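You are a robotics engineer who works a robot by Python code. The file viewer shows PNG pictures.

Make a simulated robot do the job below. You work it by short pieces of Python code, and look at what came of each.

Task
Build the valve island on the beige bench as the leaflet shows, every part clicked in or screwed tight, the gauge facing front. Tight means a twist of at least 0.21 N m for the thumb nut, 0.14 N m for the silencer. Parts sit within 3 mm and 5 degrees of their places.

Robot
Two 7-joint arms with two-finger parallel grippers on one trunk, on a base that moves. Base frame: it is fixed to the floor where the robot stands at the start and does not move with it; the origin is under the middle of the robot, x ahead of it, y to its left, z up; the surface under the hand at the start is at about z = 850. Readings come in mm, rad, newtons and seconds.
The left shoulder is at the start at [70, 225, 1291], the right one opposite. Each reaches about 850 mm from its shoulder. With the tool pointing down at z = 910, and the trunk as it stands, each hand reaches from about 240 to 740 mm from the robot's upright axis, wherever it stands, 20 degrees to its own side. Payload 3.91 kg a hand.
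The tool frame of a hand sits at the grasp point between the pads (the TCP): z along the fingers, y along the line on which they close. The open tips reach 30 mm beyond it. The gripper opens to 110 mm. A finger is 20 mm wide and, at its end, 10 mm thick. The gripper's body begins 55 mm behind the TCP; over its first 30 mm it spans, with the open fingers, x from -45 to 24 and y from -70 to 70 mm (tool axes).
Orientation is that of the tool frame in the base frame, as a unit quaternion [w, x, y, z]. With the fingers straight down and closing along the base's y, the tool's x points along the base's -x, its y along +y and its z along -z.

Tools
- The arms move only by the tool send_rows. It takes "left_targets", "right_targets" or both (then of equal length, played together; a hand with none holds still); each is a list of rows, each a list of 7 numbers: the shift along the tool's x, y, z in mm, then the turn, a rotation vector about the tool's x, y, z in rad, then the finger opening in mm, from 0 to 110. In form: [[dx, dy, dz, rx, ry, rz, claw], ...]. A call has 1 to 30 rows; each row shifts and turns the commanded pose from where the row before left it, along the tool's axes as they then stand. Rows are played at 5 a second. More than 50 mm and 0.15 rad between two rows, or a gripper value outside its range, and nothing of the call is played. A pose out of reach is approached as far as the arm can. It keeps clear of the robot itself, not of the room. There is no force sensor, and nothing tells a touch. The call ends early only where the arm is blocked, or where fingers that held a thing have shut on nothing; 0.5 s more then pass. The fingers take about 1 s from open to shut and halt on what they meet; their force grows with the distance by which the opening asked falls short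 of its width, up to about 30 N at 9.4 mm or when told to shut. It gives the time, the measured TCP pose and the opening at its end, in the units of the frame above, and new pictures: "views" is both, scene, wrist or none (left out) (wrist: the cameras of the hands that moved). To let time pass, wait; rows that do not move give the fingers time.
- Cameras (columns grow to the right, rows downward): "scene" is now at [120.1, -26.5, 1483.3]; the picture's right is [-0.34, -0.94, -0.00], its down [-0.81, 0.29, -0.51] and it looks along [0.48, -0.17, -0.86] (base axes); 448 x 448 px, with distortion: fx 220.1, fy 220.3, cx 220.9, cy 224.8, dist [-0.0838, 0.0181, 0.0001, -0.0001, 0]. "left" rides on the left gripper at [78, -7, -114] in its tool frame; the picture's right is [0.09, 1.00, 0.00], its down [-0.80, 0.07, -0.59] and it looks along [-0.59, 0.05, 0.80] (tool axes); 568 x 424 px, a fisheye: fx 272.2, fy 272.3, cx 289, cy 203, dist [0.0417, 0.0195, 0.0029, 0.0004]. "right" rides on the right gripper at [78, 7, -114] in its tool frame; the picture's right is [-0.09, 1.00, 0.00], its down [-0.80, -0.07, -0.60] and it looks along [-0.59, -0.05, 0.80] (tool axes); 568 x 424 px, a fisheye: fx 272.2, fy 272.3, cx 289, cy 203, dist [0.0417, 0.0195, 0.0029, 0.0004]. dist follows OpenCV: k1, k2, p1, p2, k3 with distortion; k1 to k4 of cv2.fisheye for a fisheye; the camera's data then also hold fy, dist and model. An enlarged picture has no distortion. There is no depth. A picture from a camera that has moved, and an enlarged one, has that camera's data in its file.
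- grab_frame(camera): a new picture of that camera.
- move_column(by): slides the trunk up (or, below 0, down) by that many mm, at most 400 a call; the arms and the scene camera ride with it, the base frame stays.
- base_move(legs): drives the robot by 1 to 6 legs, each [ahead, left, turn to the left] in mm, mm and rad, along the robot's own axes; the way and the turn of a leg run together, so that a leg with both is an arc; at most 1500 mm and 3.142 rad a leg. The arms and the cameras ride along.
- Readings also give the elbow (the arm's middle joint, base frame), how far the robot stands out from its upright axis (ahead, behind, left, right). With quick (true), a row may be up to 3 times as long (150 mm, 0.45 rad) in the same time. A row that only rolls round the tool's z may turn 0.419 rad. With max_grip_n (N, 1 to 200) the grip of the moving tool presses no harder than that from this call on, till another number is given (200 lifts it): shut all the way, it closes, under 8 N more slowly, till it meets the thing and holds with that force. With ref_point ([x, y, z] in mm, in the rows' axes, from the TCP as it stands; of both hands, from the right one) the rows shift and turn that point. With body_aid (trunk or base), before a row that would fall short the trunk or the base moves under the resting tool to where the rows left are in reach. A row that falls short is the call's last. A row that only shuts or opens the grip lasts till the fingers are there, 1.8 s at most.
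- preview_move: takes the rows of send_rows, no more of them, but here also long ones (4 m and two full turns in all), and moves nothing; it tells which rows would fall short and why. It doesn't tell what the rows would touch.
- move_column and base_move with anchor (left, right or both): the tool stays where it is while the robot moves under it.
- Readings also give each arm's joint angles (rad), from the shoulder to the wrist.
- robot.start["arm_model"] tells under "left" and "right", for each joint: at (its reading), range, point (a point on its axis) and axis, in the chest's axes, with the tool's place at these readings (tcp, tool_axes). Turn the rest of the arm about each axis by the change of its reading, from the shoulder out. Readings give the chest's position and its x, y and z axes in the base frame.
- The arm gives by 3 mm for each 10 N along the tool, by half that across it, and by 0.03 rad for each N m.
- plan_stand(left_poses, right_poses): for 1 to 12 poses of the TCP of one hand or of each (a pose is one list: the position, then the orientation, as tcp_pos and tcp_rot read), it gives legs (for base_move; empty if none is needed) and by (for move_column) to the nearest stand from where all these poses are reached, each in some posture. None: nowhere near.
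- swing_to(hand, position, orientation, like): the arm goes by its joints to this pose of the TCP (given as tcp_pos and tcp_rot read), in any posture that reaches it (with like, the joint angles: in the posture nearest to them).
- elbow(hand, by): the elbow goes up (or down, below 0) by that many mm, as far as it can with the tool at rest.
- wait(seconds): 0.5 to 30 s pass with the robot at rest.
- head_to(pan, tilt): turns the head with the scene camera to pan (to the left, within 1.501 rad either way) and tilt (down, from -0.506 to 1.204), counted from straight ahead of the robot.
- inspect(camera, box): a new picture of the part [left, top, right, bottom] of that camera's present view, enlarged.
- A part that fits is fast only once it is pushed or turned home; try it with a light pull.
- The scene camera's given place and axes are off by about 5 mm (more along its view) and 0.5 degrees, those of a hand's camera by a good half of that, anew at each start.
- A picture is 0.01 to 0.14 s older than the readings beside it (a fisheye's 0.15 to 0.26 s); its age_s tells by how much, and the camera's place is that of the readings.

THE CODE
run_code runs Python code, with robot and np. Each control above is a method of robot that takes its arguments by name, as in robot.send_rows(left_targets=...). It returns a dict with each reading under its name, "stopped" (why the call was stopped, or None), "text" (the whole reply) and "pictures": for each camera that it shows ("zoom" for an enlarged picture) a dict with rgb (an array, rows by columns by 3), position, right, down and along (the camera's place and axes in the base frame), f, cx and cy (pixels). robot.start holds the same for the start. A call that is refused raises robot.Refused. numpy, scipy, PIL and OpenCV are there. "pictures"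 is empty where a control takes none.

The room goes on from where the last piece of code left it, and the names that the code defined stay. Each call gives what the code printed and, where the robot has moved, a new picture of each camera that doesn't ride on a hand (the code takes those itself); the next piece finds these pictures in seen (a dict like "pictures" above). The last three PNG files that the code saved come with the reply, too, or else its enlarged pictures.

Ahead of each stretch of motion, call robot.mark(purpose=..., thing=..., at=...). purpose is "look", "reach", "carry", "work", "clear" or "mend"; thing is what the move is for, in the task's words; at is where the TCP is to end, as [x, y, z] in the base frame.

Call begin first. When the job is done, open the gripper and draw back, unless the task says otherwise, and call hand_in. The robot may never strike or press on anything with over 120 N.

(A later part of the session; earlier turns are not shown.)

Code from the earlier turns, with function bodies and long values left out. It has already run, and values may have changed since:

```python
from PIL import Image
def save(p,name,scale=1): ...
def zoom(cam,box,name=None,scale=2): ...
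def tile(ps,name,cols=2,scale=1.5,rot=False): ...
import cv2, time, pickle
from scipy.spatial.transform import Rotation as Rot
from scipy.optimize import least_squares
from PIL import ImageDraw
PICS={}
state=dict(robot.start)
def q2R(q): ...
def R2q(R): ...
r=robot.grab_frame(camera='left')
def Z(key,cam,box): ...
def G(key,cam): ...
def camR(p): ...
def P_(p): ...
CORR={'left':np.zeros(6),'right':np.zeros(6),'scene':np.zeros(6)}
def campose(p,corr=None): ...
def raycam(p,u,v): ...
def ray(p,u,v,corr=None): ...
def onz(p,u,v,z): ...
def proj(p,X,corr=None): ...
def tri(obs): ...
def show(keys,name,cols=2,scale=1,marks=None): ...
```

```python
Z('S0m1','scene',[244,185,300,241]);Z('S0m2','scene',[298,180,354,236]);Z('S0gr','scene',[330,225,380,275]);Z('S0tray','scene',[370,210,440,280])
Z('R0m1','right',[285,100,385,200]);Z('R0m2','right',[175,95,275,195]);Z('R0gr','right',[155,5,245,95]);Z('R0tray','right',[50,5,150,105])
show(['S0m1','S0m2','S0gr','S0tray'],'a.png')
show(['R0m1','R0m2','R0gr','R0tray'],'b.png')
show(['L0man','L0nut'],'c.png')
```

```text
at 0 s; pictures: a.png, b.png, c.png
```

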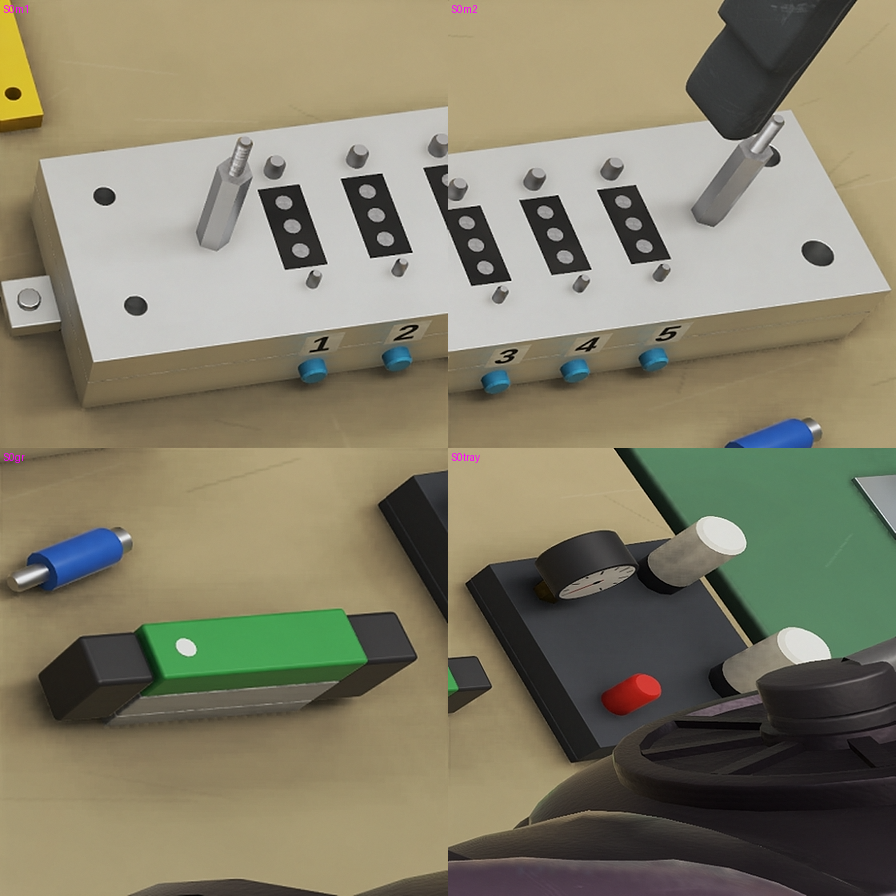

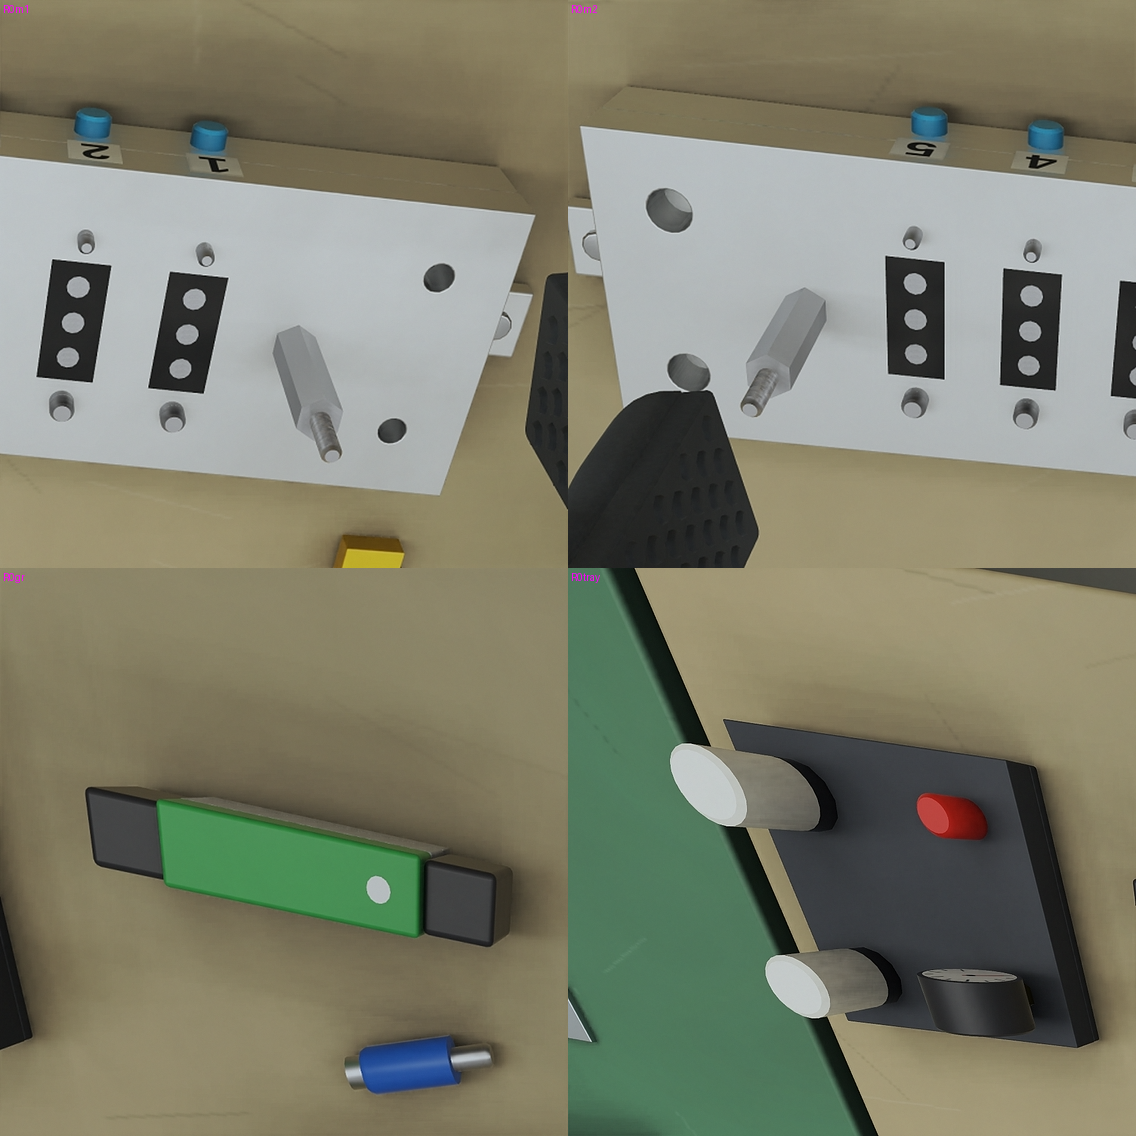

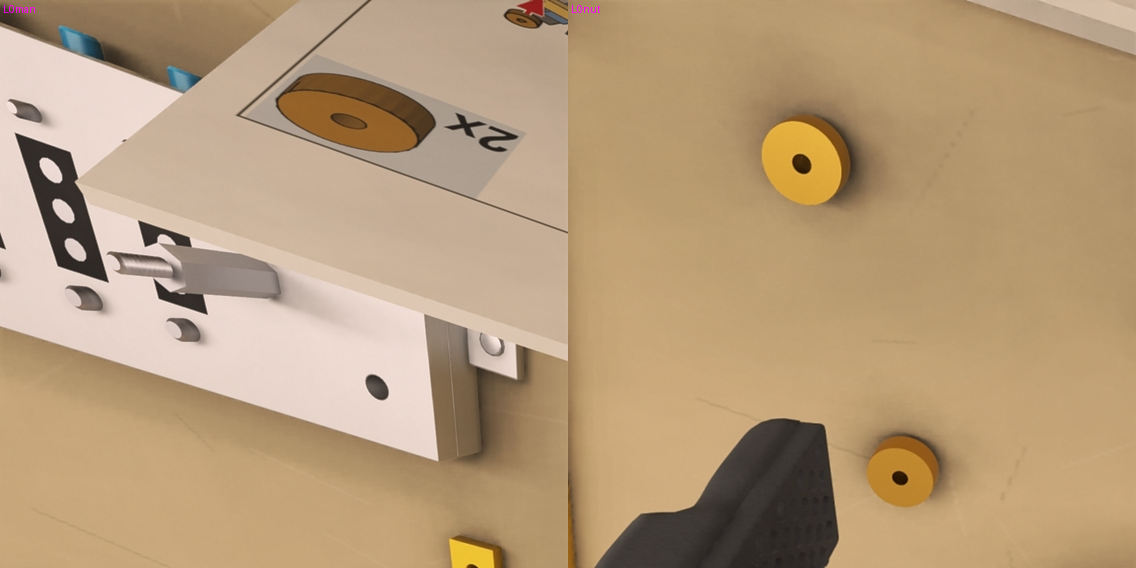

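```python
def blob(key,u,v,rad=25,thr=None,dbg=False):
    im=P_(key)['rgb'].astype(np.float32); H,W=im.shape[:2]
    u0,v0=int(round(u)),int(round(v)); x0,x1,y0,y1=max(0,u0-rad),min(W,u0+rad+1),max(0,v0-rad),min(H,v0+rad+1)
    sub=im[y0:y1,x0:x1]; c=np.median(im[max(0,v0-2):v0+3,max(0,u0-2):u0+3].reshape(-1,3),0)
    d=np.linalg.norm(sub-c,axis=2)
    if thr is None: thr=0.5*np.percentile(d,85)
    n,lab=cv2.connectedComponents((d<thr).astype(np.uint8),connectivity=4)
    m=(lab==lab[v0-y0,u0-x0]).astype(np.uint8)
    if lab[v0-y0,u0-x0]==0 or m[0].any() or m[-1].any() or m[:,0].any() or m[:,-1].any(): return None
    cs,_=cv2.findContours(m,cv2.RETR_EXTERNAL,cv2.CHAIN_APPROX_NONE); cv2.drawContours(m,cs,-1,1,-1)
    ys,xs=np.nonzero(m); return xs.mean()+x0,ys.mean()+y0,len(xs)
OBS={}
def add(name,key,u,v,b=False,rad=25):
    if b:
        r=blob(key,u,v,rad)
        if r is None or np.hypot(r[0]-u,r[1]-v)>4: print('blob fail',name,key,r)
        else: u,v=r[:2]
    OBS.setdefault(name,{})[key]=(u,v)
for a in [('hg','S0m1',104,196,1),('hp','S0m1',135,305,1),('cBL','S0m1',40,159),('cFL','S0m1',93,361),('cFLb','S0m1',85,407),('tL','S0m1',245,142),('m1','S0m1',292,226,1,14),('m2','S0m1',376,214,1,14),
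('m3','S0m2',28,245,1,14),('m4','S0m2',107,234,1,14),('m5','S0m2',185,223,1,14),('hsF','S0m2',369.5,253,1),('cFR','S0m2',442,288),('tR','S0m2',330,119),('grdot','S0gr',186,199,1),('silB','S0tray',273,88),('plug','S0tray',199,238),
('hp','R0m1',439,277.5),('hg','R0m1',392,431),('cFL','R0m1',534,215),('cBL','R0m1',439,494),('m1','R0m1',187,334,1),('m2','R0m1',72.5,322.5,1),('tL','R0m1',332,456),('cFLb','R0m1',499,167),
('hsF','R0m2',101,210),('m5','R0m2',347,319,1),('m4','R0m2',462,331,1),('cFR','R0m2',13,127),('tR','R0m2',182,409),('grdot','R0gr',378,321.5,1),('silB','R0tray',229,419),('plug','R0tray',365,246),
('hg','L0man',377,387,1),('cBL','L0man',438,460),('m2','L0man',63.5,210,1),('tL','L0man',114,263),('ordot','L0or',359,324,1),('ordot','S0or',155.5,216,1),('b1dot','L0blue',163,364,1),('b1dot','S0blue',300.5,137,1),
('barN','L0bar',297,141,1),('barN','S0bar',267,386,1),('nut2','L0nut',332,478),('nut2','S0bar',127,411)]: add(*a)
PT={}
def bundle(verbose=True):
    names=[n for n in OBS if len(OBS[n])>=2]
    X0=np.array([tri([(k,*uv) for k,uv in OBS[n].items()])[0] for n in names])
    cams=['scene','left','right']; sig={'scene':[5,5,8,.009,.009,.009],'left':[2,2,3,.004,.004,.004],'right':[2,2,3,.004,.004,.004]}
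    data=[(i,cams.index(PICS[k]['cam']),np.array(PICS[k]['position']),camR(PICS[k]),raycam(k,*uv)) for i,n in enumerate(names) for k,uv in OBS[n].items()]
    def f(x):
        C=x[:18].reshape(3,6);X=x[18:].reshape(-1,3);res=[]
        Rc=[Rot.from_rotvec(c[3:]).as_matrix() for c in C]
        for i,c,o,R,d in data:
            v=Rc[c].T@(R.T@(X[i]-o)-C[c,:3]); res+=list(np.cross(v/np.linalg.norm(v),d)/0.0006)
        for j,c in enumerate(cams): res+=list(C[j]/sig[c])
        return np.array(res)
    s=least_squares(f,np.r_[np.concatenate([CORR[c] for c in cams]),X0.ravel()],x_scale='jac')
    for j,c in enumerate(cams): CORR[c]=s.x[6*j:6*j+6]; print(c,CORR[c][:3],np.degrees(CORR[c][3:]))
    for i,n in enumerate(names):
        PT[n]=s.x[18+3*i:21+3*i]
        if verbose: print(n,X0[i],PT[n],tri([(k,*uv) for k,uv in OBS[n].items()])[1])
bundle()
```

```text
scene [ 15.71 -32.1  -22.25] [-1.99 -2.14  0.73]
left [ 3.2  -4.87  5.19] [-0.28 -1.58 -0.54]
right [ 0.68  0.66 -1.53] [-0.18  0.85  0.42]
hg [ 468.31 -275.28  887.7 ] [ 466.53 -268.79  903.1 ] [0.61, 0.26, 0.49]
hp [ 411.48 -265.42  895.23] [ 413.93 -258.37  902.78] [0.23, 0.23]
cBL [ 494.74 -257.63  887.82] [ 492.07 -251.35  903.86] [1.1, 0.56, 0.67]
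cFL [ 394.19 -239.07  894.91] [ 396.63 -232.19  902.78] [0.39, 0.39]
cFLb [ 392.52 -239.94  859.05] [ 395.65 -231.83  865.08] [0.4, 0.4]
tL [ 434.32 -308.14  954.13] [ 433.89 -301.82  965.73] [2.49, 0.65, 2.0]
m1 [ 424.   -341.97  895.05] [ 426.13 -334.54  901.87] [0.04, 0.04]
m2 [ 420.54 -377.98  886.56] [ 419.15 -369.54  901.36] [0.13, 0.03, 0.15]
m4 [ 403.95 -448.09  893.22] [ 405.62 -439.73  899.18] [0.22, 0.22]
m5 [ 397.29 -483.88  892.4 ] [ 399.01 -475.14  897.74] [0.31, 0.31]
hsF [ 357.29 -551.75  889.58] [ 358.71 -541.67  895.02] [0.22, 0.22]
cFR [ 331.05 -569.57  889.72] [ 332.11 -558.46  896.46] [0.01, 0.01]
tR [ 391.2  -517.76  957.5 ] [ 391.28 -508.4   965.5 ] [0.39, 0.39]
grdot [ 238.03 -484.43  897.58] [ 239.58 -473.6   911.66] [0.41, 0.41]
silB [ 233.55 -730.38  912.48] [ 235.38 -711.23  922.44] [0.8, 0.8]
plug [ 177.39 -639.7   896.19] [ 180.6  -623.85  908.19] [0.19, 0.19]
ordot [ 695.63 -402.13  881.13] [ 665.05 -369.41  926.42] [0.91, 0.91]
b1dot [ 798.98 -110.61  859.78] [676.05 -87.52 996.05] [0.11, 0.11]
barN [ 556.65 -279.9   843.68] [ 543.06 -261.21  884.93] [1.84, 1.84]
nut2 [ 948.66 -328.38  303.2 ] [1099.55 -388.11   51.58] [4.07, 4.07]
at 0 s; pictures: none, as the robot has not moved
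```

```python
del OBS['nut2']['S0bar']
for c in CORR: CORR[c]=np.zeros(6)
bundle()
```

```text
scene [-4.67 -4.69 -5.46] [-0.15 -0.05  0.28]
left [-0.45  0.59 -3.07] [-0.03 -0.13 -0.25]
right [-0.1  -1.58  3.31] [0.07 0.04 0.05]
hg [ 468.31 -275.28  887.7 ] [ 468.38 -275.12  889.91] [0.05, 0.06, 0.03]
hp [ 411.48 -265.42  895.23] [ 415.32 -264.35  889.7 ] [0.02, 0.02]
cBL [ 494.74 -257.63  887.82] [ 494.95 -257.53  889.51] [0.32, 0.15, 0.2]
cFL [ 394.19 -239.07  894.91] [ 397.98 -237.69  889.11] [0.15, 0.15]
cFLb [ 392.52 -239.94  859.05] [ 396.37 -238.44  852.78] [0.15, 0.15]
tL [ 434.32 -308.14  954.13] [ 434.33 -307.86  956.79] [0.35, 0.19, 0.2]
m1 [ 424.   -341.97  895.05] [ 427.25 -341.57  890.45] [0.04, 0.04]
m2 [ 420.54 -377.98  886.56] [ 420.09 -376.92  890.39] [0.09, 0.01, 0.09]
m4 [ 403.95 -448.09  893.22] [ 405.71 -447.68  890.7 ] [0.0, 0.0]
m5 [ 397.29 -483.88  892.4 ] [ 398.52 -483.12  890.8 ] [0.04, 0.04]
hsF [ 357.29 -551.75  889.58] [ 357.26 -549.32  890.66] [0.04, 0.04]
cFR [ 331.05 -569.57  889.72] [ 330.69 -566.35  891.83] [0.07, 0.07]
tR [ 391.2  -517.76  957.5 ] [ 391.6  -516.22  957.64] [0.03, 0.03]
grdot [ 238.03 -484.43  897.58] [ 238.7  -483.06  897.2 ] [0.08, 0.08]
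silB [ 233.55 -730.38  912.48] [ 232.93 -720.75  919.21] [0.09, 0.09]
plug [ 177.39 -639.7   896.19] [ 177.7  -636.14  897.93] [0.1, 0.1]
ordot [ 695.63 -402.13  881.13] [ 687.26 -392.23  896.65] [0.07, 0.07]
b1dot [ 798.98 -110.61  859.78] [ 768.47 -104.05  896.23] [0.14, 0.14]
barN [ 556.65 -279.9   843.68] [ 551.9  -272.85  859.73] [0.04, 0.04]
at 0 s; pictures: none, as the robot has not moved
```

```python
def pz(key,pts,z):
    out=np.array([onz(key,u,v,z) for u,v in pts]); return out
def rect(name,Pn):
    c=Pn.mean(0); L=[np.linalg.norm(Pn[i]-Pn[(i+1)%4]) for i in range(4)]
    d=(Pn[1]-Pn[0])+(Pn[2]-Pn[3]); print(name,'c',c,'sides',np.array(L),'dir01 deg',round(np.degrees(np.arctan2(d[1],d[0])),2)); return c,np.arctan2(d[1],d[0])
# direction 0->1 : from dot end to coil end
rect('green R',pz('R0gr',[(424,286),(158,231),(165,317),(422,370)],896))
rect('green S',pz('S0gr',[(145,175),(345,161),(365,208),(164,225)],896))
rect('orange S',pz('S0or',[(114,214),(271,140),(304,169),(146,249)],896))
rect('orange L',pz('L0or',[(374,289),(160,314),(205,369),(415,347)],896))
rect('blue1 L',pz('L0blue',[(109,343),(369,272),(399,332),(142,399)],896))
rect('blue2 S',pz('S0blue2',[(330,144),(122,210),(120,264),(329,194)],896))
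for z in(862,866,870): rect('black %d'%z,pz('L0blk',[(331,456),(160,214),(235,161),(402,410)],z))
print(pz('L0blk',[(158,191),(233,139)],850),pz('L0blk',[(160,214),(235,161)],866))
rect('bar',pz('S0bar',[(249,413),(150,49),(190,45),(296,408)],860)); print(pz('S0bar',[(267,386),(174,65)],860))
print('nuts',pz('L0nut',[(233.5,163.5),(332,478),(194,160),(274,167)],862))
print('tray',pz('R0tray',[(156,151),(438,192),(509,479)],870),pz('R0tray',[(467,198),(530,471)],850))
print('silF',pz('R0tray',[(140,217),(229,419),(103,190),(179,243)],919))
print('leaflet top corners', tri([('S0',237,181),('R0',489,240)]),tri([('S0',48,207),('L0',559,177)]))
print('leaflet bottom',pz('S0',[(241,281),(98,303)],850),pz('R0',[(435,60),(406,152)],850))
print('bench back',pz('S0',[(200,155),(350,139)],850),'front',pz('S0',[(20,341),(200,319)],850),'right',pz('R0',[(65,5),(118,245)],850))
print('gun tip',tri([('S0',155,165),('L0',295,221)]))
```

```text
green R c [ 231.73 -507.22  896.  ] sides [76.49 21.53 76.75 22.02] dir01 deg -105.21
green S c [ 232.56 -509.2   896.  ] sides [75.18 18.81 74.9  19.84] dir01 deg -105.61
orange S c [ 692.2  -417.23  896.  ] sides [75.18 19.31 76.74 21.2 ] dir01 deg -77.22
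orange L c [ 692.27 -417.07  896.  ] sides [75.15 21.1  75.24 21.73] dir01 deg -77.97
blue1 L c [757.29 -79.82 896.  ] sides [74.91 21.23 75.38 20.84] dir01 deg 113.81
blue2 S c [431.25 375.7  896.  ] sides [75.58 21.94 74.6  20.88] dir01 deg 90.1
black 862 c [592.11  15.33 862.  ] sides [76.22 21.41 75.8  21.48] dir01 deg -139.7
black 866 c [590.58  14.94 866.  ] sides [75.49 21.21 75.08 21.28] dir01 deg -139.7
black 870 c [589.05  14.54 870.  ] sides [74.76 21.   74.35 21.07] dir01 deg -139.7
[[568.53 -18.13 850.  ]
 [554.69  -1.43 850.  ]] [[568.74 -17.49 866.  ]
 [555.    -1.33 866.  ]]
bar c [ 655.83 -292.12  860.  ] sides [239.76  21.2  239.98  21.65] dir01 deg -10.7
[[ 551.66 -273.08  860.  ]
 [ 760.52 -311.34  860.  ]]
nuts [[ 534.05 -162.58  862.  ]
 [ 656.46 -137.06  862.  ]
 [ 534.15 -176.46  862.  ]
 [ 533.92 -148.31  862.  ]]
tray [[ 136.27 -725.84  870.  ]
 [ 159.65 -611.05  870.  ]
 [ 274.25 -634.82  870.  ]] [[ 159.89 -609.72  850.  ]
 [ 273.78 -633.25  850.  ]]
silF [[ 163.65 -706.64  919.  ]
 [ 232.97 -720.91  919.  ]
 [ 154.84 -714.84  919.  ]
 [ 172.54 -697.12  919.  ]]
leaflet top corners (array([ 424.28, -170.53, 1115.42]), [0.14, 0.14]) (array([ 502.03,  241.33, 1114.33]), [2.55, 2.55])
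leaflet bottom [[ 275.54 -139.3   850.  ]
 [ 354.52  272.2   850.  ]] [[ 276.83 -136.86  850.  ]
 [ 448.98 -172.82  850.  ]]
bench back [[ 824.86 -185.1   850.  ]
 [ 698.54 -864.22  850.  ]] front [[321.18 495.61 850.  ]
 [216.39   6.5  850.  ]] right [[ 101.35 -744.83  850.  ]
 [ 646.26 -866.65  850.  ]]
gun tip (array([ 658.72,   -0.21, 1009.79]), [2.15, 2.15])
at 0 s; pictures: none, as the robot has not moved
```

```python
Z('R0gun','right',[450,200,566,316]);Z('L0gun','left',[275,120,435,280]);Z('S0gun','scene',[40,110,170,240]);Z('L0gun2','left',[380,150,520,290])
show(['R0gun','L0gun','S0gun','L0gun2'],'a.png')
Z('S0lh','scene',[80,60,210,190]);Z('S0rh','scene',[318,85,448,215]);Z('S0lf','scene',[100,130,150,180]);Z('R0lh','right',[480,270,568,380])
show(['S0lh','S0rh','S0lf','R0lh'],'b.png')
```

```text
at 0 s; pictures: a.png, b.png
```

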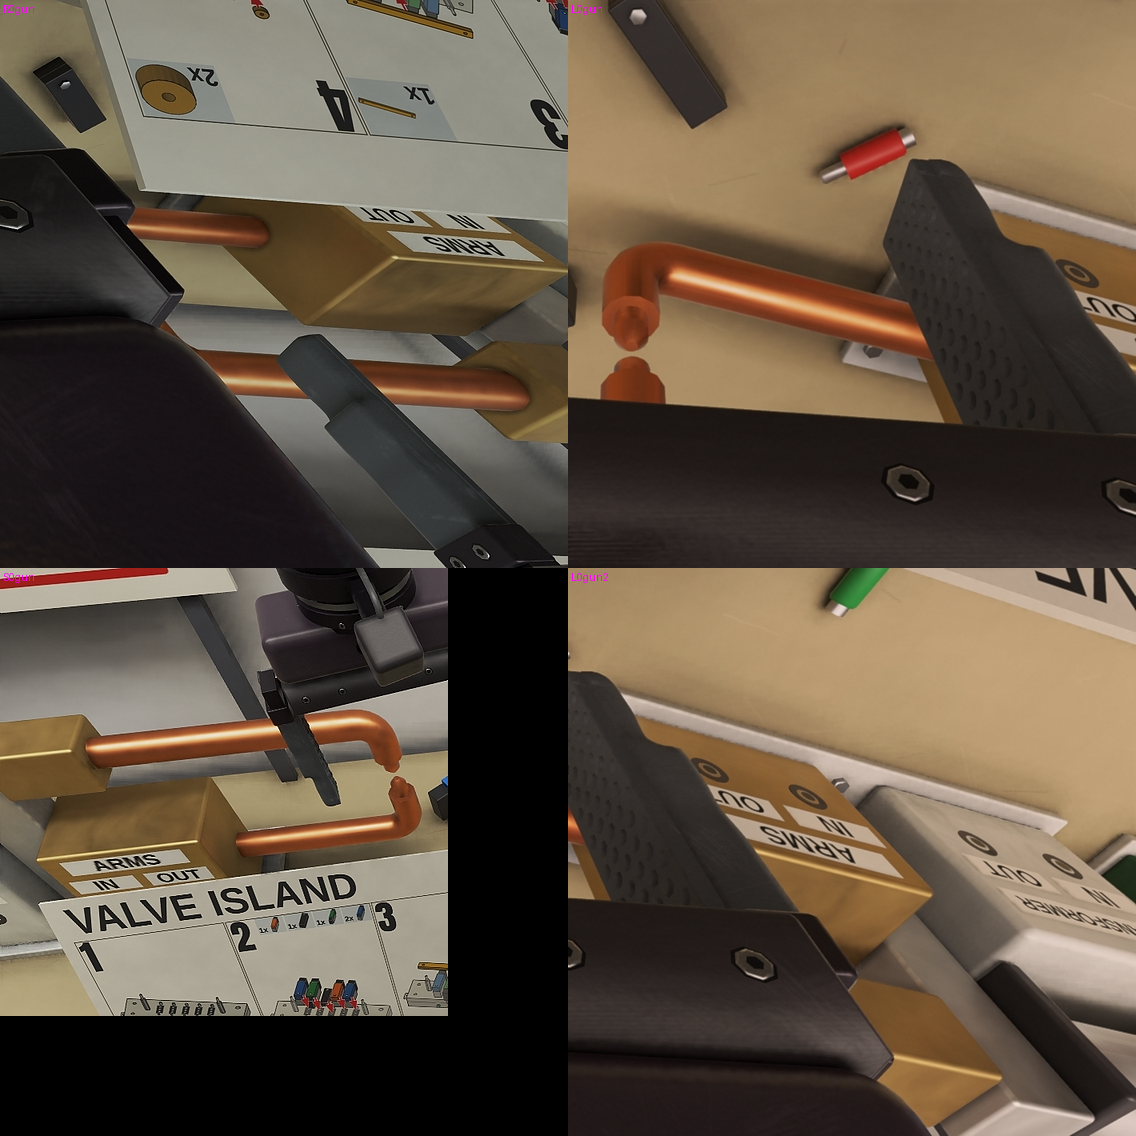

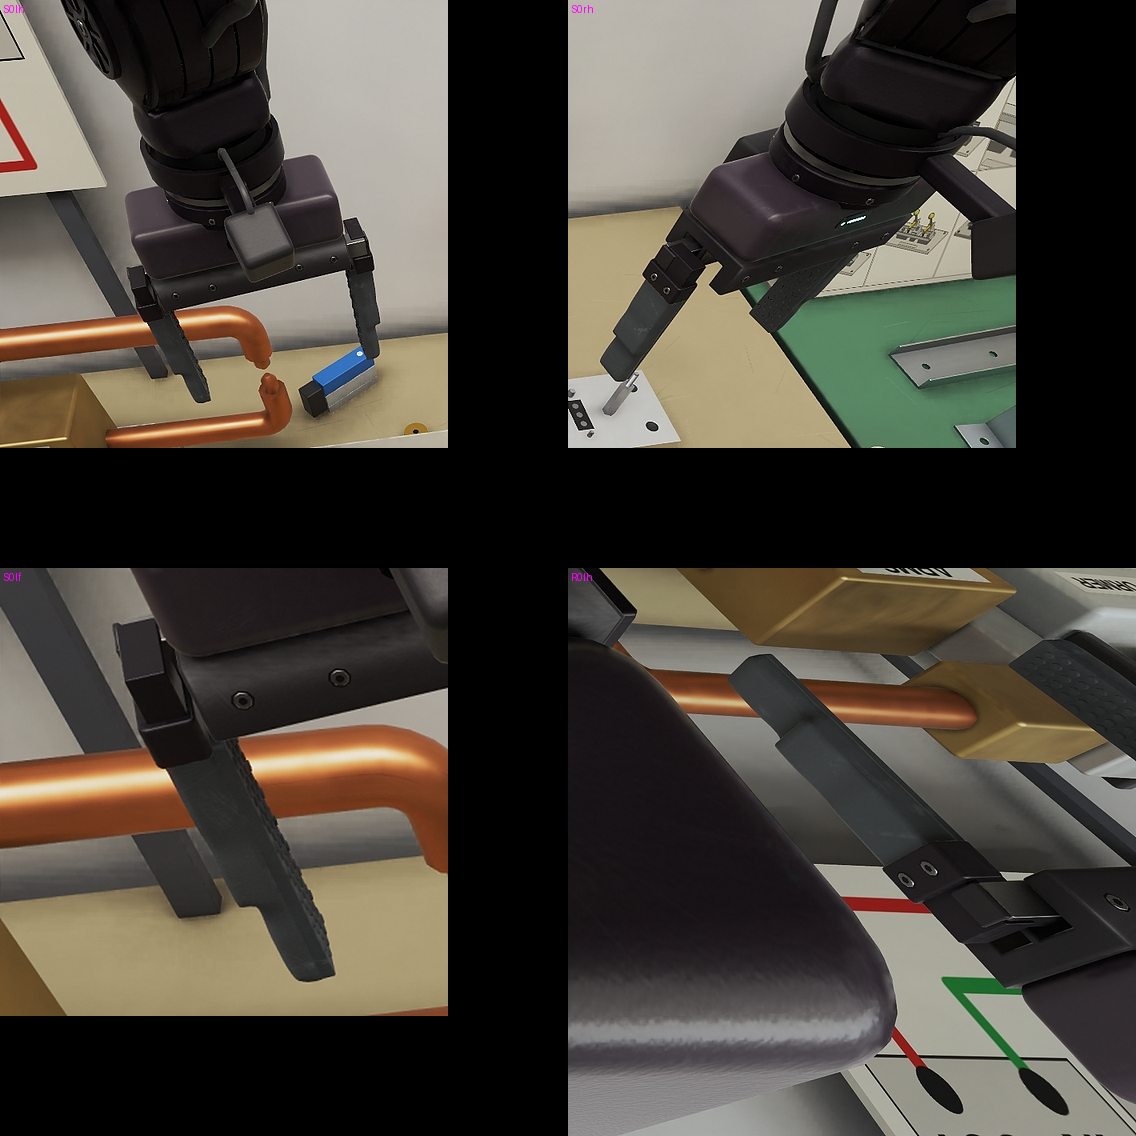

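```python
MC=(PT['m1']+PT['m5'])/2; bv=PT['m1']-PT['m5']; bv[2]=0; bv/=np.linalg.norm(bv); av=np.array([bv[1],-bv[0],0]); YAW=np.arctan2(av[1],av[0]); print(MC,np.degrees(YAW))
def ab(X): X=np.array(X,float); return np.stack([(X-MC)@av,(X-MC)@bv,X[...,2]],-1)
def W(a,b,z): return np.array([*(MC+a*av+b*bv)[:2],z])
for n,o in [('low pipe root',[('R0gun',258,233),('S0gun',243,276)]),('up pipe root',[('R0gun',508,391),('S0gun',93,184)]),('block top FR',[('R0gun',403,258),('S0gun',204,270)]),('block top BR',[('R0gun',305,323),('S0gun',208,209)]),('blk screw',[('R0gun',65,86),('L0blk',219,226)]),('blk corner',[('R0gun',82,132),('L0blk',331,456)])]:
    X,e=tri(o); print(n,X,ab(X),e)
def ona(p,u,v,a):
    o,d=ray(p,u,v); return o+d*((a-(o-MC)@av)/(d@av))
a0=ab(tri([('R0gun',508,391),('S0gun',93,184)])[0])[0]
for uv in [(398,206),(350,142),(392,165),(420,250),(405,270)]: print(ab(ona('S0gun',*uv,a0)))
def pose(h,st=None):
    st=st or state; return np.array(st[h+'_tcp_pos'],float),q2R(st[h+'_tcp_rot'])
def totool(h,X,st=None):
    p,R=pose(h,st); return (np.array(X)-p)@R
def ontool(h,key,u,v,axis,val):
    p,R=pose(h,P_(key)['st']); o,d=ray(key,u,v); o=(o-p)@R; d=d@R; return o+d*(val-o[axis])/d[axis]
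print('finger near face x=10')
for uv in [(326,409),(298,412),(260,340),(242,335),(166,202),(212,192),(147,200),(117,60)]: print(ontool('left','S0lf',*uv,0,10))
print('finger outer face y=-65')
for uv in [(163,107),(180,90),(208,168),(235,150),(320,305),(355,278)]: print(ontool('left','R0lh',*uv,1,-67))
print('body')
for uv in [(125,235),(341,195),(140,280),(343,238)]: print(ontool('left','S0lh',*uv,0,24))
print('cam')
for uv in [(222,218),(272,203),(293,262),(248,282)]: print(ontool('left','S0lh',*uv,0,90))
```

```text
[ 412.88 -412.35  890.62] -11.474625444167032
low pipe root [711.17 181.27 916.71] [174.24 641.09 916.71] [0.05, 0.05]
up pipe root [ 728.68  249.88 1052.51] [ 177.74  711.81 1052.51] [0.27, 0.27]
block top FR [650.84 187.39 993.78] [113.89 635.09 993.78] [1.1, 1.1]
block top BR [746.79 183.33 981.98] [208.73 650.19 981.98] [0.32, 0.32]
blk screw [568.76  -3.74 870.97] [ 71.47 431.44 870.97] [0.14, 0.14]
blk corner [624.78  31.39 867.77] [119.39 477.02 867.77] [0.75, 0.75]
[177.74 457.65 987.13]
[ 177.74  479.03 1068.75]
[ 177.74  449.72 1038.39]
[177.74 451.33 921.1 ]
[177.74 474.93 892.23]
finger near face x=10
[10.   58.5  28.62]
[10.   65.27 27.23]
[10.   65.62  1.6 ]
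[10.   68.96 -1.22]
[ 10.    70.4  -42.63]
[ 10.    60.23 -42.43]
[ 10.    73.94 -44.26]
[ 10.    65.83 -78.58]
finger outer face y=-65
[ -4.09 -67.    27.81]
[  9.3  -67.    27.84]
[ -9.   -67.     2.89]
[  7.76 -67.     1.87]
[-14.23 -67.   -44.79]
[  5.93 -67.   -43.07]
body
[  24.     57.05 -106.19]
[  24.    -56.06 -103.01]
[ 24.    60.39 -80.09]
[ 24.   -52.73 -77.97]
cam
[  90.      6.21 -144.52]
[  90.    -16.08 -146.41]
[  90.    -18.23 -116.57]
[  90.      4.55 -111.62]
at 0 s; pictures: none, as the robot has not moved
```

```python
AM=robot.start['arm_model']
def Rtool(psi,lean=0,side=0):
    # psi: heading of the tool's x (camera side) in deg; lean: wrist leans toward the camera side, deg
    c,s=np.cos(np.radians(psi)),np.sin(np.radians(psi))
    R=np.array([[c,s,0],[s,-c,0],[0,0,-1.]]).T
    return R@Rot.from_euler('y',-lean,degrees=True).as_matrix()@Rot.from_euler('x',side,degrees=True).as_matrix()
def chest(st=None):
    st=st or state; return np.array(st['chest position'],float),np.array(st['chest axes'],float).T
def rodr(a,t):
    K=np.array([[0,-a[2],a[1]],[a[2],0,-a[0]],[-a[1],a[0],0]]); return np.eye(3)+np.sin(t)*K+(1-np.cos(t))*K@K
for h in AM: AM[h]['ax']=[np.array(a)/np.linalg.norm(a) for a in AM[h]['axis']]; AM[h]['pt']=np.array(AM[h]['point'])
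def fk(h,q,ch=None,full=False):
    m=AM[h]; t,R=ch if ch is not None else chest(); t=t.copy(); pts=[];axs=[]
    for i in range(7):
        p=R@m['pt'][i]+t; a=R@m['ax'][i]; a=a/np.linalg.norm(a); pts.append(p);axs.append(a)
        Q=rodr(a,q[i]-m['at'][i]); R=Q@R; t=Q@(t-p)+p
    tcp=R@np.array(m['tcp'])+t; Rt=R@np.array(m['tool_axes']).T
    return (tcp,Rt,np.array(pts),np.array(axs)) if full else (tcp,Rt)
for h in('left','right'): print(fk(h,state[h+'_joint angles'])[0],state[h+'_tcp_pos'])
def P7(p,R): return [float(x) for x in p]+[float(x) for x in R2q(R)]
Y=np.degrees(YAW)
for nm,kw in [('blue1 L',dict(left_poses=[P7([757,-80,905],Rtool(-66))])),('blue1 R',dict(right_poses=[P7([757,-80,905],Rtool(-66))])),
  ('far',dict(left_poses=[P7(W(330,390,905),Rtool(-66))])),('far2',dict(left_poses=[P7(W(400,390,905),Rtool(-66))])),('far3',dict(left_poses=[P7(W(500,390,905),Rtool(-66))])),
  ('all',dict(left_poses=[P7([757,-80,905],Rtool(-66)),P7([692,-417,905],Rtool(-78)),P7(W(0,0,945),Rtool(Y)),P7([590,15,885],Rtool(-140))],right_poses=[P7([164,-707,930],Rtool(Y)),P7(W(0,100,990),Rtool(Y))]))]:
    r=robot.plan_stand(**kw); print(nm,r['text'])
```

```text
[ 508.23  -17.36 1164.76] [511.7, -19.4, 1162.6]
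[ 295.79 -379.03 1186.07] [299.8, -380.8, 1184.2]
blue1 L legs: [[225.0, -75.0, 0.0], [0.0, 0.0, -0.262]]
by: 0.0
blue1 R legs: [[225.0, 75.0, 0.0]]
by: 0.0
far legs: [[225.0, -150.0, 0.0], [0.0, 0.0, -0.262]]
by: 0.0
far2 legs: [[150.0, -75.0, 0.0], [0.0, 0.0, -1.047]]
by: -100.0
far3 legs: [[150.0, -150.0, 0.0], [0.0, 0.0, -1.047]]
by: -100.0
all legs: [[150.0, -225.0, 0.0], [0.0, 0.0, -0.524]]
by: -100.0
at 0 s; pictures: scene
```

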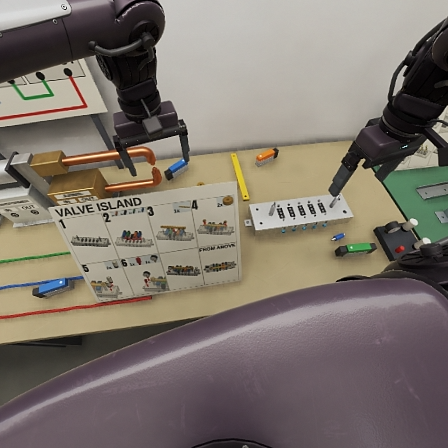

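```python
from scipy.spatial.transform import Slerp
CMD={h:(pose(h)[0],Rtool(180)) for h in('left','right')}
GAP={'left':110.,'right':110.}
LOG=[]
def upd(r):
    for k,v in r.items():
        if k not in('pictures',): state[k]=v
    LOG.append({k:v for k,v in r.items() if k!='pictures'})
def psi_of(R): return np.degrees(np.arctan2(R[1,1],R[0,1]))+90
def rep(h):
    p,R=pose(h); c,Rc=CMD[h]
    print(h,'t',state['time_s'],'p',p,'psi %.2f'%psi_of(R),'zax',np.round(R[:,2]*1000),'gap',state[h+'_finger_gap'],'| err',p-c,'mrad',Rot.from_matrix(R@Rc.T).as_rotvec()*1000,'q',state[h+'_joint angles'],'stop',state['stopped'])
def path(h,wps,step=45,rstep=0.14,blend=60,start=None,ease=True):
    # wps: list of (pos,R,gap); returns list of (p,R,gap), corners rounded
    p0,R0=start or CMD[h]; Ps=[np.array(p0,float)];Rs=[R0];Gs=[GAP[h]]
    for w in wps:
        Ps.append(np.array(w[0],float));Rs.append(w[1] if len(w)>1 and w[1] is not None else Rs[-1]);Gs.append(w[2] if len(w)>2 and w[2] is not None else Gs[-1])
    T=[0]
    for i in range(1,len(Ps)): T.append(T[-1]+max(np.linalg.norm(Ps[i]-Ps[i-1])/step,Rot.from_matrix(Rs[i]@Rs[i-1].T).magnitude()/rstep,1e-3))
    T=np.array(T);Ps=np.array(Ps);sl=Slerp(T,Rot.from_matrix(np.array(Rs)))
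    lin=lambda t:np.array([np.interp(t,T,Ps[:,k]) for k in range(3)])
    def pos(t):
        for i in range(1,len(T)-1):
            w=min(blend/step,(T[i]-T[i-1])/2,(T[i+1]-T[i])/2)
            if abs(t-T[i])<w:
                s=(t-T[i]+w)/(2*w); return (1-s)**2*lin(T[i]-w)+2*s*(1-s)*Ps[i]+s*s*lin(T[i]+w)
        return lin(t)
    n=1
    while True:
        w=np.array([min(1,(k+1)/2.0,(n-k)/2.5) if ease else 1 for k in range(n)])
        if w.sum()>=T[-1]-1e-9: break
        n+=1
    ts=np.minimum(np.cumsum(w)/w.sum()*T[-1],T[-1])
    return [(pos(t),sl(t).as_matrix(),float(np.interp(t,T,Gs))) for t in ts]
def rows_of(h,pts,start=None):
    p,R=start or CMD[h]; rows=[]
    for q,Q,g in pts:
        rows.append([float(x) for x in (*(R.T@(q-p)),*Rot.from_matrix(R.T@Q).as_rotvec(),min(110,max(0,g)))]); p,R=q,Q
    return rows
def play(h,pts,quiet=False,**kw):
    for i in range(0,len(pts),30):
        ch=pts[i:i+30]
        r=robot.send_rows(**{h+'_targets':rows_of(h,ch)},**kw); upd(r)
        CMD[h]=(ch[-1][0],ch[-1][1]); GAP[h]=ch[-1][2]
        if r['stopped']: print('STOPPED',r['text']); break
    if not quiet: rep(h)
    return r
def prev(h,pts):
    if len(pts)>30: pts=pts[::-1][::2][::-1]
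    r=robot.preview_move(**{h+'_targets':rows_of(h,pts)}); print(r['text']); return r
def mark(pu,th,at): robot.mark(purpose=pu,thing=th,at=[float(x) for x in at])
B2=np.array([431.3,375.7,896])
pts=path('left',[([495,90,1195],Rtool(155),90),([440,350,1195],Rtool(105),60),([431.3,375.7,1060],Rtool(90),50),([431.3,375.7,1000],Rtool(90),50)])
print(len(pts)); print(np.array([p[0] for p in pts])); r=prev('left',pts); print(r.keys())
```

```text
16
[[ 509.2    -2.99 1167.46]
 [ 504.19   29.83 1177.18]
 [ 498.98   63.02 1186.3 ]
 [ 492.73   98.21 1192.3 ]
 [ 485.34  135.56 1194.89]
 [ 477.13  174.48 1195.  ]
 [ 468.88  213.48 1195.  ]
 [ 460.63  252.48 1195.  ]
 [ 452.38  291.47 1195.  ]
 [ 444.97  325.79 1188.81]
 [ 439.52  349.23 1168.2 ]
 [ 436.02  361.77 1133.17]
 [ 433.36  369.62 1091.92]
 [ 431.52  375.05 1050.42]
 [ 431.3   375.7  1016.83]
 [ 431.3   375.7  1000.  ]]
every row is in reach
dict_keys(['stopped', 'text', 'every row is in reach', 'pictures'])
at 0 s; pictures: scene
```

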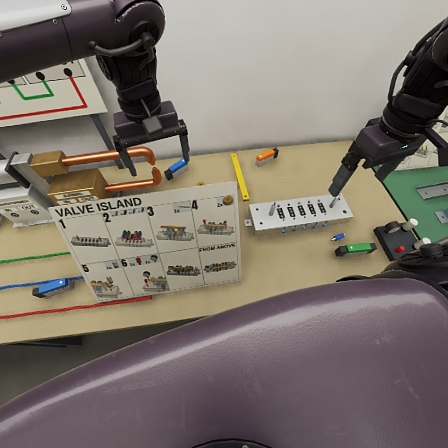

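```python
mark('reach','blue valve',[431,376,908])
r=play('left',pts); print(r['text'])
def ZX(key,cam,X,size,full=None):
    f=G('_'+cam,cam) if full is None else P_(full); H,Wd=f['rgb'].shape[:2]
    u,v=proj(f,X); u=np.clip(u,size/2,Wd-size/2); v=np.clip(v,size/2,H-size/2)
    return Z(key,cam,[u-size/2,v-size/2,u+size/2,v+size/2])
G('L1','left'); ZX('L1b2','left',B2+[0,10,-10],130)
show(['L1'],'a.png',scale=2); show(['L1b2'],'b.png')
```

```text
left t 4.5 p [429.2 377.8 998.7] psi 90.00 zax [   -1.     1. -1000.] gap 49.0 | err [-2.1  2.1 -1.3] mrad [1.41 1.41 0.  ] q [2.175, 1.19, -2.403, 1.868, -1.258, 0.126, 0.607] stop None
time_s: 4.5
left_tcp_pos: [429.2, 377.8, 998.7]
left_tcp_rot: [-0.001, 0.707, 0.707, 0.0]
left_finger_gap: 49.0
left_joint angles: [2.175, 1.19, -2.403, 1.868, -1.258, 0.126, 0.607]
left_elbow: [182.2, 500.5, 1348.1]
right_tcp_pos: [300.6, -380.1, 1183.7]
right_tcp_rot: [-0.001, 0.0, 1.0, 0.001]
right_finger_gap: 109.7
right_joint angles: [0.442, 2.155, -0.117, 2.307, -1.464, 0.639, 2.175]
right_elbow: [17.4, -476.4, 1447.4]
left joints allow a turn about the tool's z of: [3.491, -2.443]
trunk travel left (down, up): [-786.0, 154.0]
robot x, y, heading: [-0.6, -0.1, -0.003]
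stands out: [485.0, 265.0, 575.0, 557.0]
chest position: [3.5, 0.4, 1290.5]
chest axes: [[1.0, 0.0, -0.0027], [0.0, 1.0, -0.0001], [0.0027, 0.0001, 1.0]]
head pan, tilt: [-0.349, 1.033]
at 4 s; pictures: scene, a.png, b.png
```

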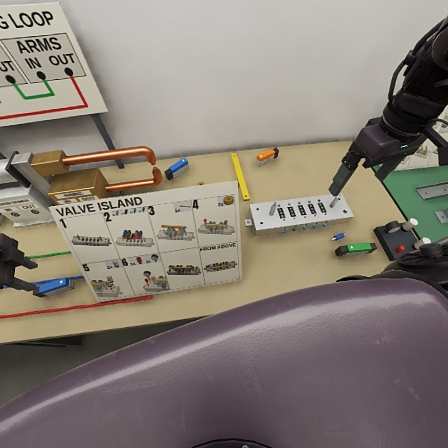

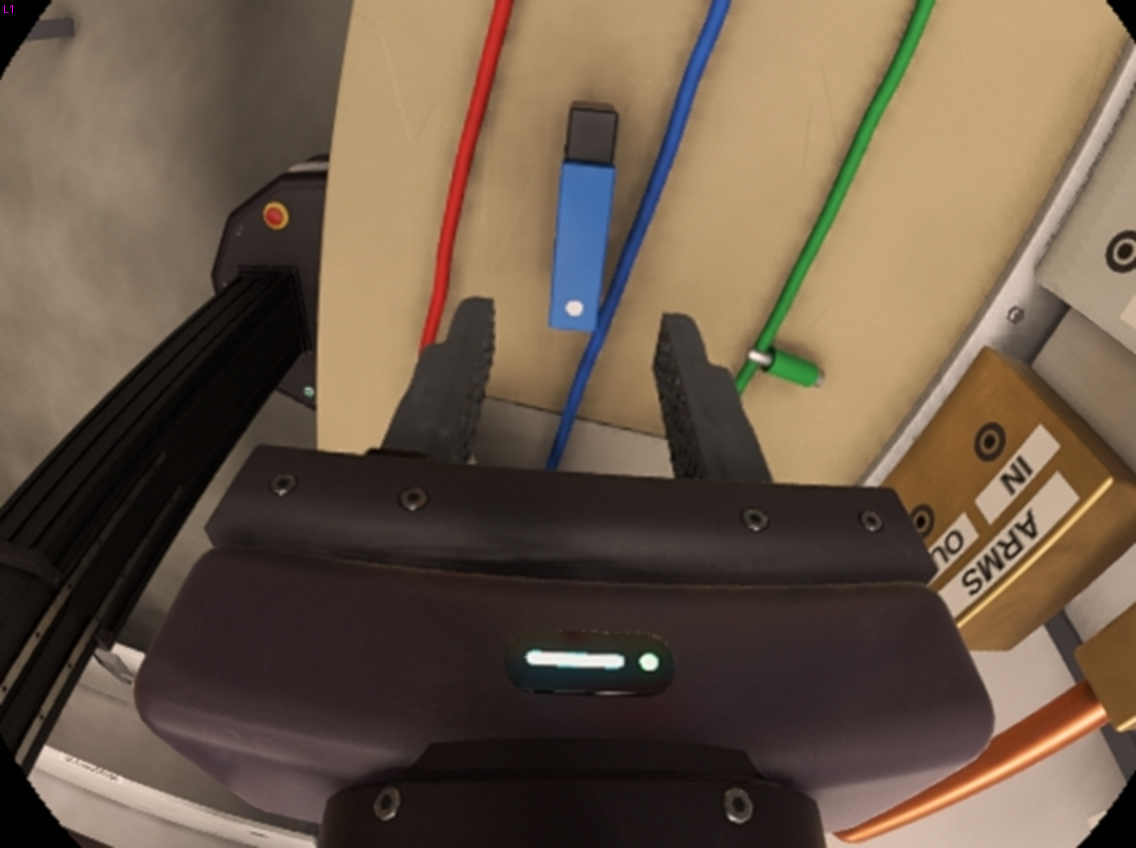

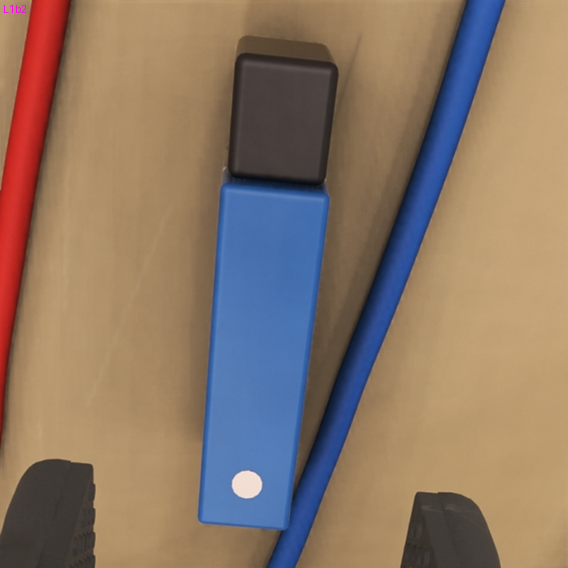

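```python
add('b2dot','L1b2',247,484,1); add('b2dot','S0blue2',295.5,179,1)
bundle(False); print({k:PT[k] for k in('b2dot','b1dot','ordot','grdot','m1','m5')})
rect('blue2',pz('L1b2',[(198,522),(221,184),(329,191),(289,530)],896))
def ony(p,u,v,y):
    o,d=ray(p,u,v); return o+d*(y-o[1])/d[1]
for uv in [(152,175),(100,250),(55,320),(20,385),(120,135),(0,258)]: print(ony('L1',*uv,-50),ony('L1',*uv,0),ony('L1',*uv,50))
print('base',pz('L1',[(163,78),(143,86),(114,106),(105,137),(157,204)],250))
print('tips',[ontool('left','L1b2',*uv,2,30) for uv in[(92,464),(415,493)]])
G('S1','scene');Z('S1under','scene',[0,300,130,430]);Z('S1blue','scene',[155,148,197,190]);Z('S1wall','scene',[100,60,330,200]);Z('L1body','left',[0,220,200,420]);G('R1','right');Z('R1edge','right',[380,0,568,120])
show(['S1under','S1blue','S1wall','L1body','R1edge'],'a.png',cols=3,scale=0.8)
```

```text
scene [-5.08 -3.95 -6.98] [-0.18 -0.09  0.24]
left [ 0.58  0.77 -3.09] [-0.02 -0.06 -0.27]
right [-0.32 -1.89  3.18] [0.1  0.04 0.01]
{'b2dot': array([428.57, 350.17, 899.94]), 'b1dot': array([ 770.58, -102.88,  893.81]), 'ordot': array([ 688.63, -392.24,  894.76]), 'grdot': array([ 238.24, -483.72,  895.66]), 'm1': array([ 427.44, -341.59,  888.69]), 'm5': array([ 398.68, -483.7 ,  889.09])}
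blue2 c [428.85 375.07 896.  ] sides [75.54 21.49 76.35 22.13] dir01 deg 90.19
[-39.01 -50.   319.14] [  6.46   0.   397.93] [ 51.93  50.   476.72]
[-34.74 -50.   699.97] [ 10.3    0.   741.15] [ 55.35  50.   782.34]
[-41.81 -50.   918.84] [  3.93   0.   938.41] [ 49.68  50.   957.99]
[ -42.82  -50.   1071.74] [   3.02    0.   1076.22] [  48.87   50.   1080.69]
[-388.89  -50.    -38.16] [-308.87    0.     75.91] [-228.85   50.    189.98]
[-355.81  -50.    794.91] [-279.06    0.    826.72] [-202.31   50.    858.52]
base [[  20.08  285.27  250.  ]
 [ -57.49  259.7   250.  ]
 [-188.53  190.66  250.  ]
 [-259.47   67.52  250.  ]
 [ -85.59 -238.48  250.  ]]
tips [array([  7.16, -27.18,  30.  ]), array([ 6.9 , 23.97, 30.  ])]
at 4 s; pictures: a.png
```

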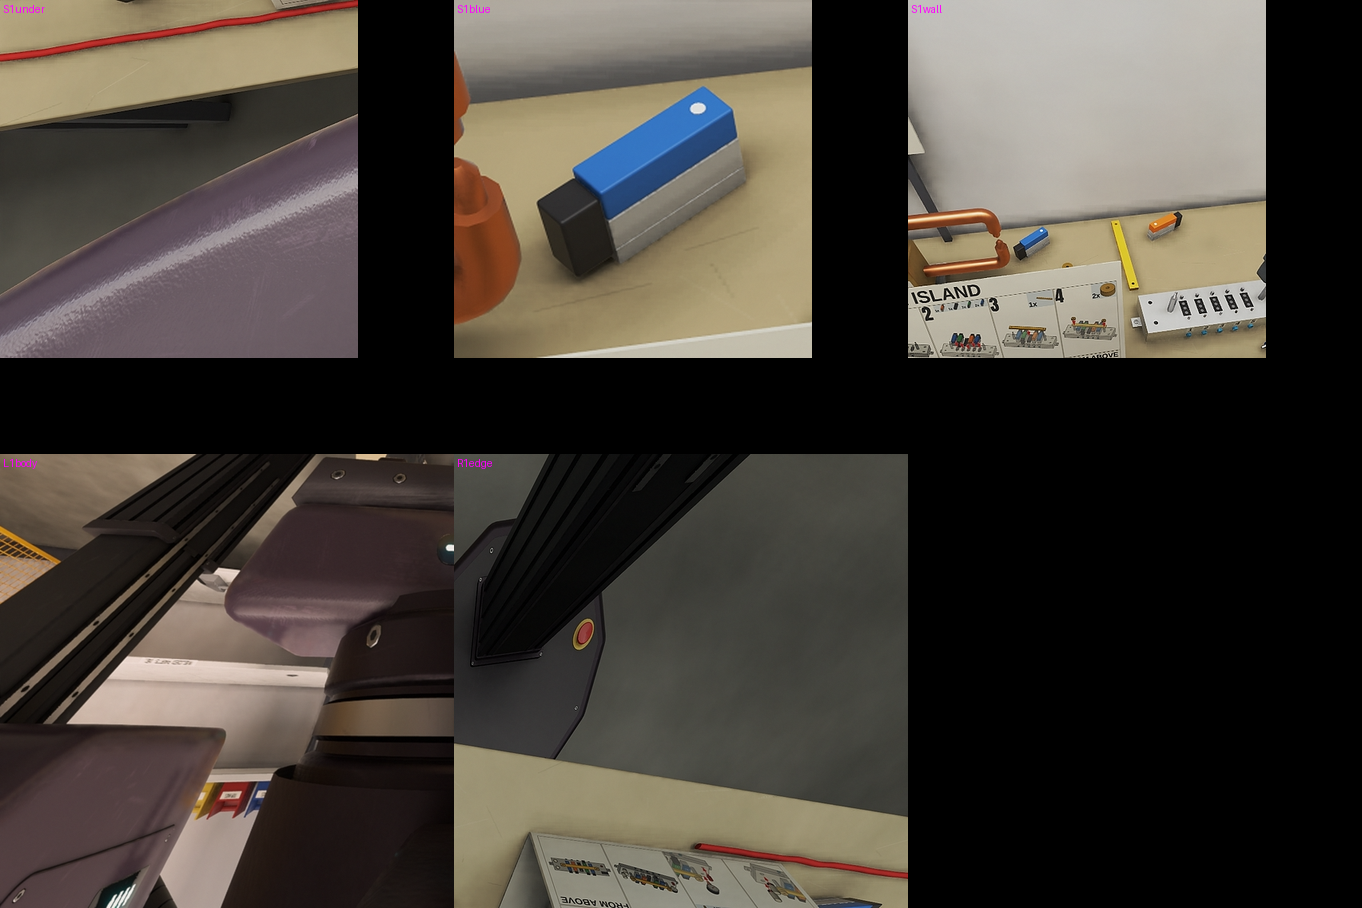

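```python
OFF={h:np.zeros(3) for h in CMD}
def sync(h): OFF[h]=pose(h)[0]-CMD[h][0]
def mk(h,wps,**kw): return path(h,[(np.array(w[0],float)-OFF[h],*w[1:]) for w in wps],**kw)
def go(h,wps,step=45,blend=60,rstep=0.14,ease=True,**kw): return play(h,mk(h,wps,step=step,blend=blend,rstep=rstep,ease=ease),**kw)
def grip(h,g,**kw): return play(h,[(*CMD[h],g)],**kw)
sync('left')
pts=mk('left',[([430.2,375.3,906],None,42)],step=35); pts.append((*pts[-1][:2],0))
play('left',pts)
G('L2','left'); Z('L2v','left',[190,70,400,280]); Z('S2v','scene',[10,245,85,320])
show(['L2','L2v','S2v'],'a.png',cols=3)
```

```text
left t 6.6 p [431.1 375.7 907.6] psi 89.92 zax [   -1.    -1. -1000.] gap 21.3 | err [-1.2  2.5  0.3] mrad [-1.41  1.41 -1.41] q [1.717, 1.175, -2.161, 1.744, -1.11, -0.019, 0.546] stop None
at 7 s; pictures: scene, a.png
```

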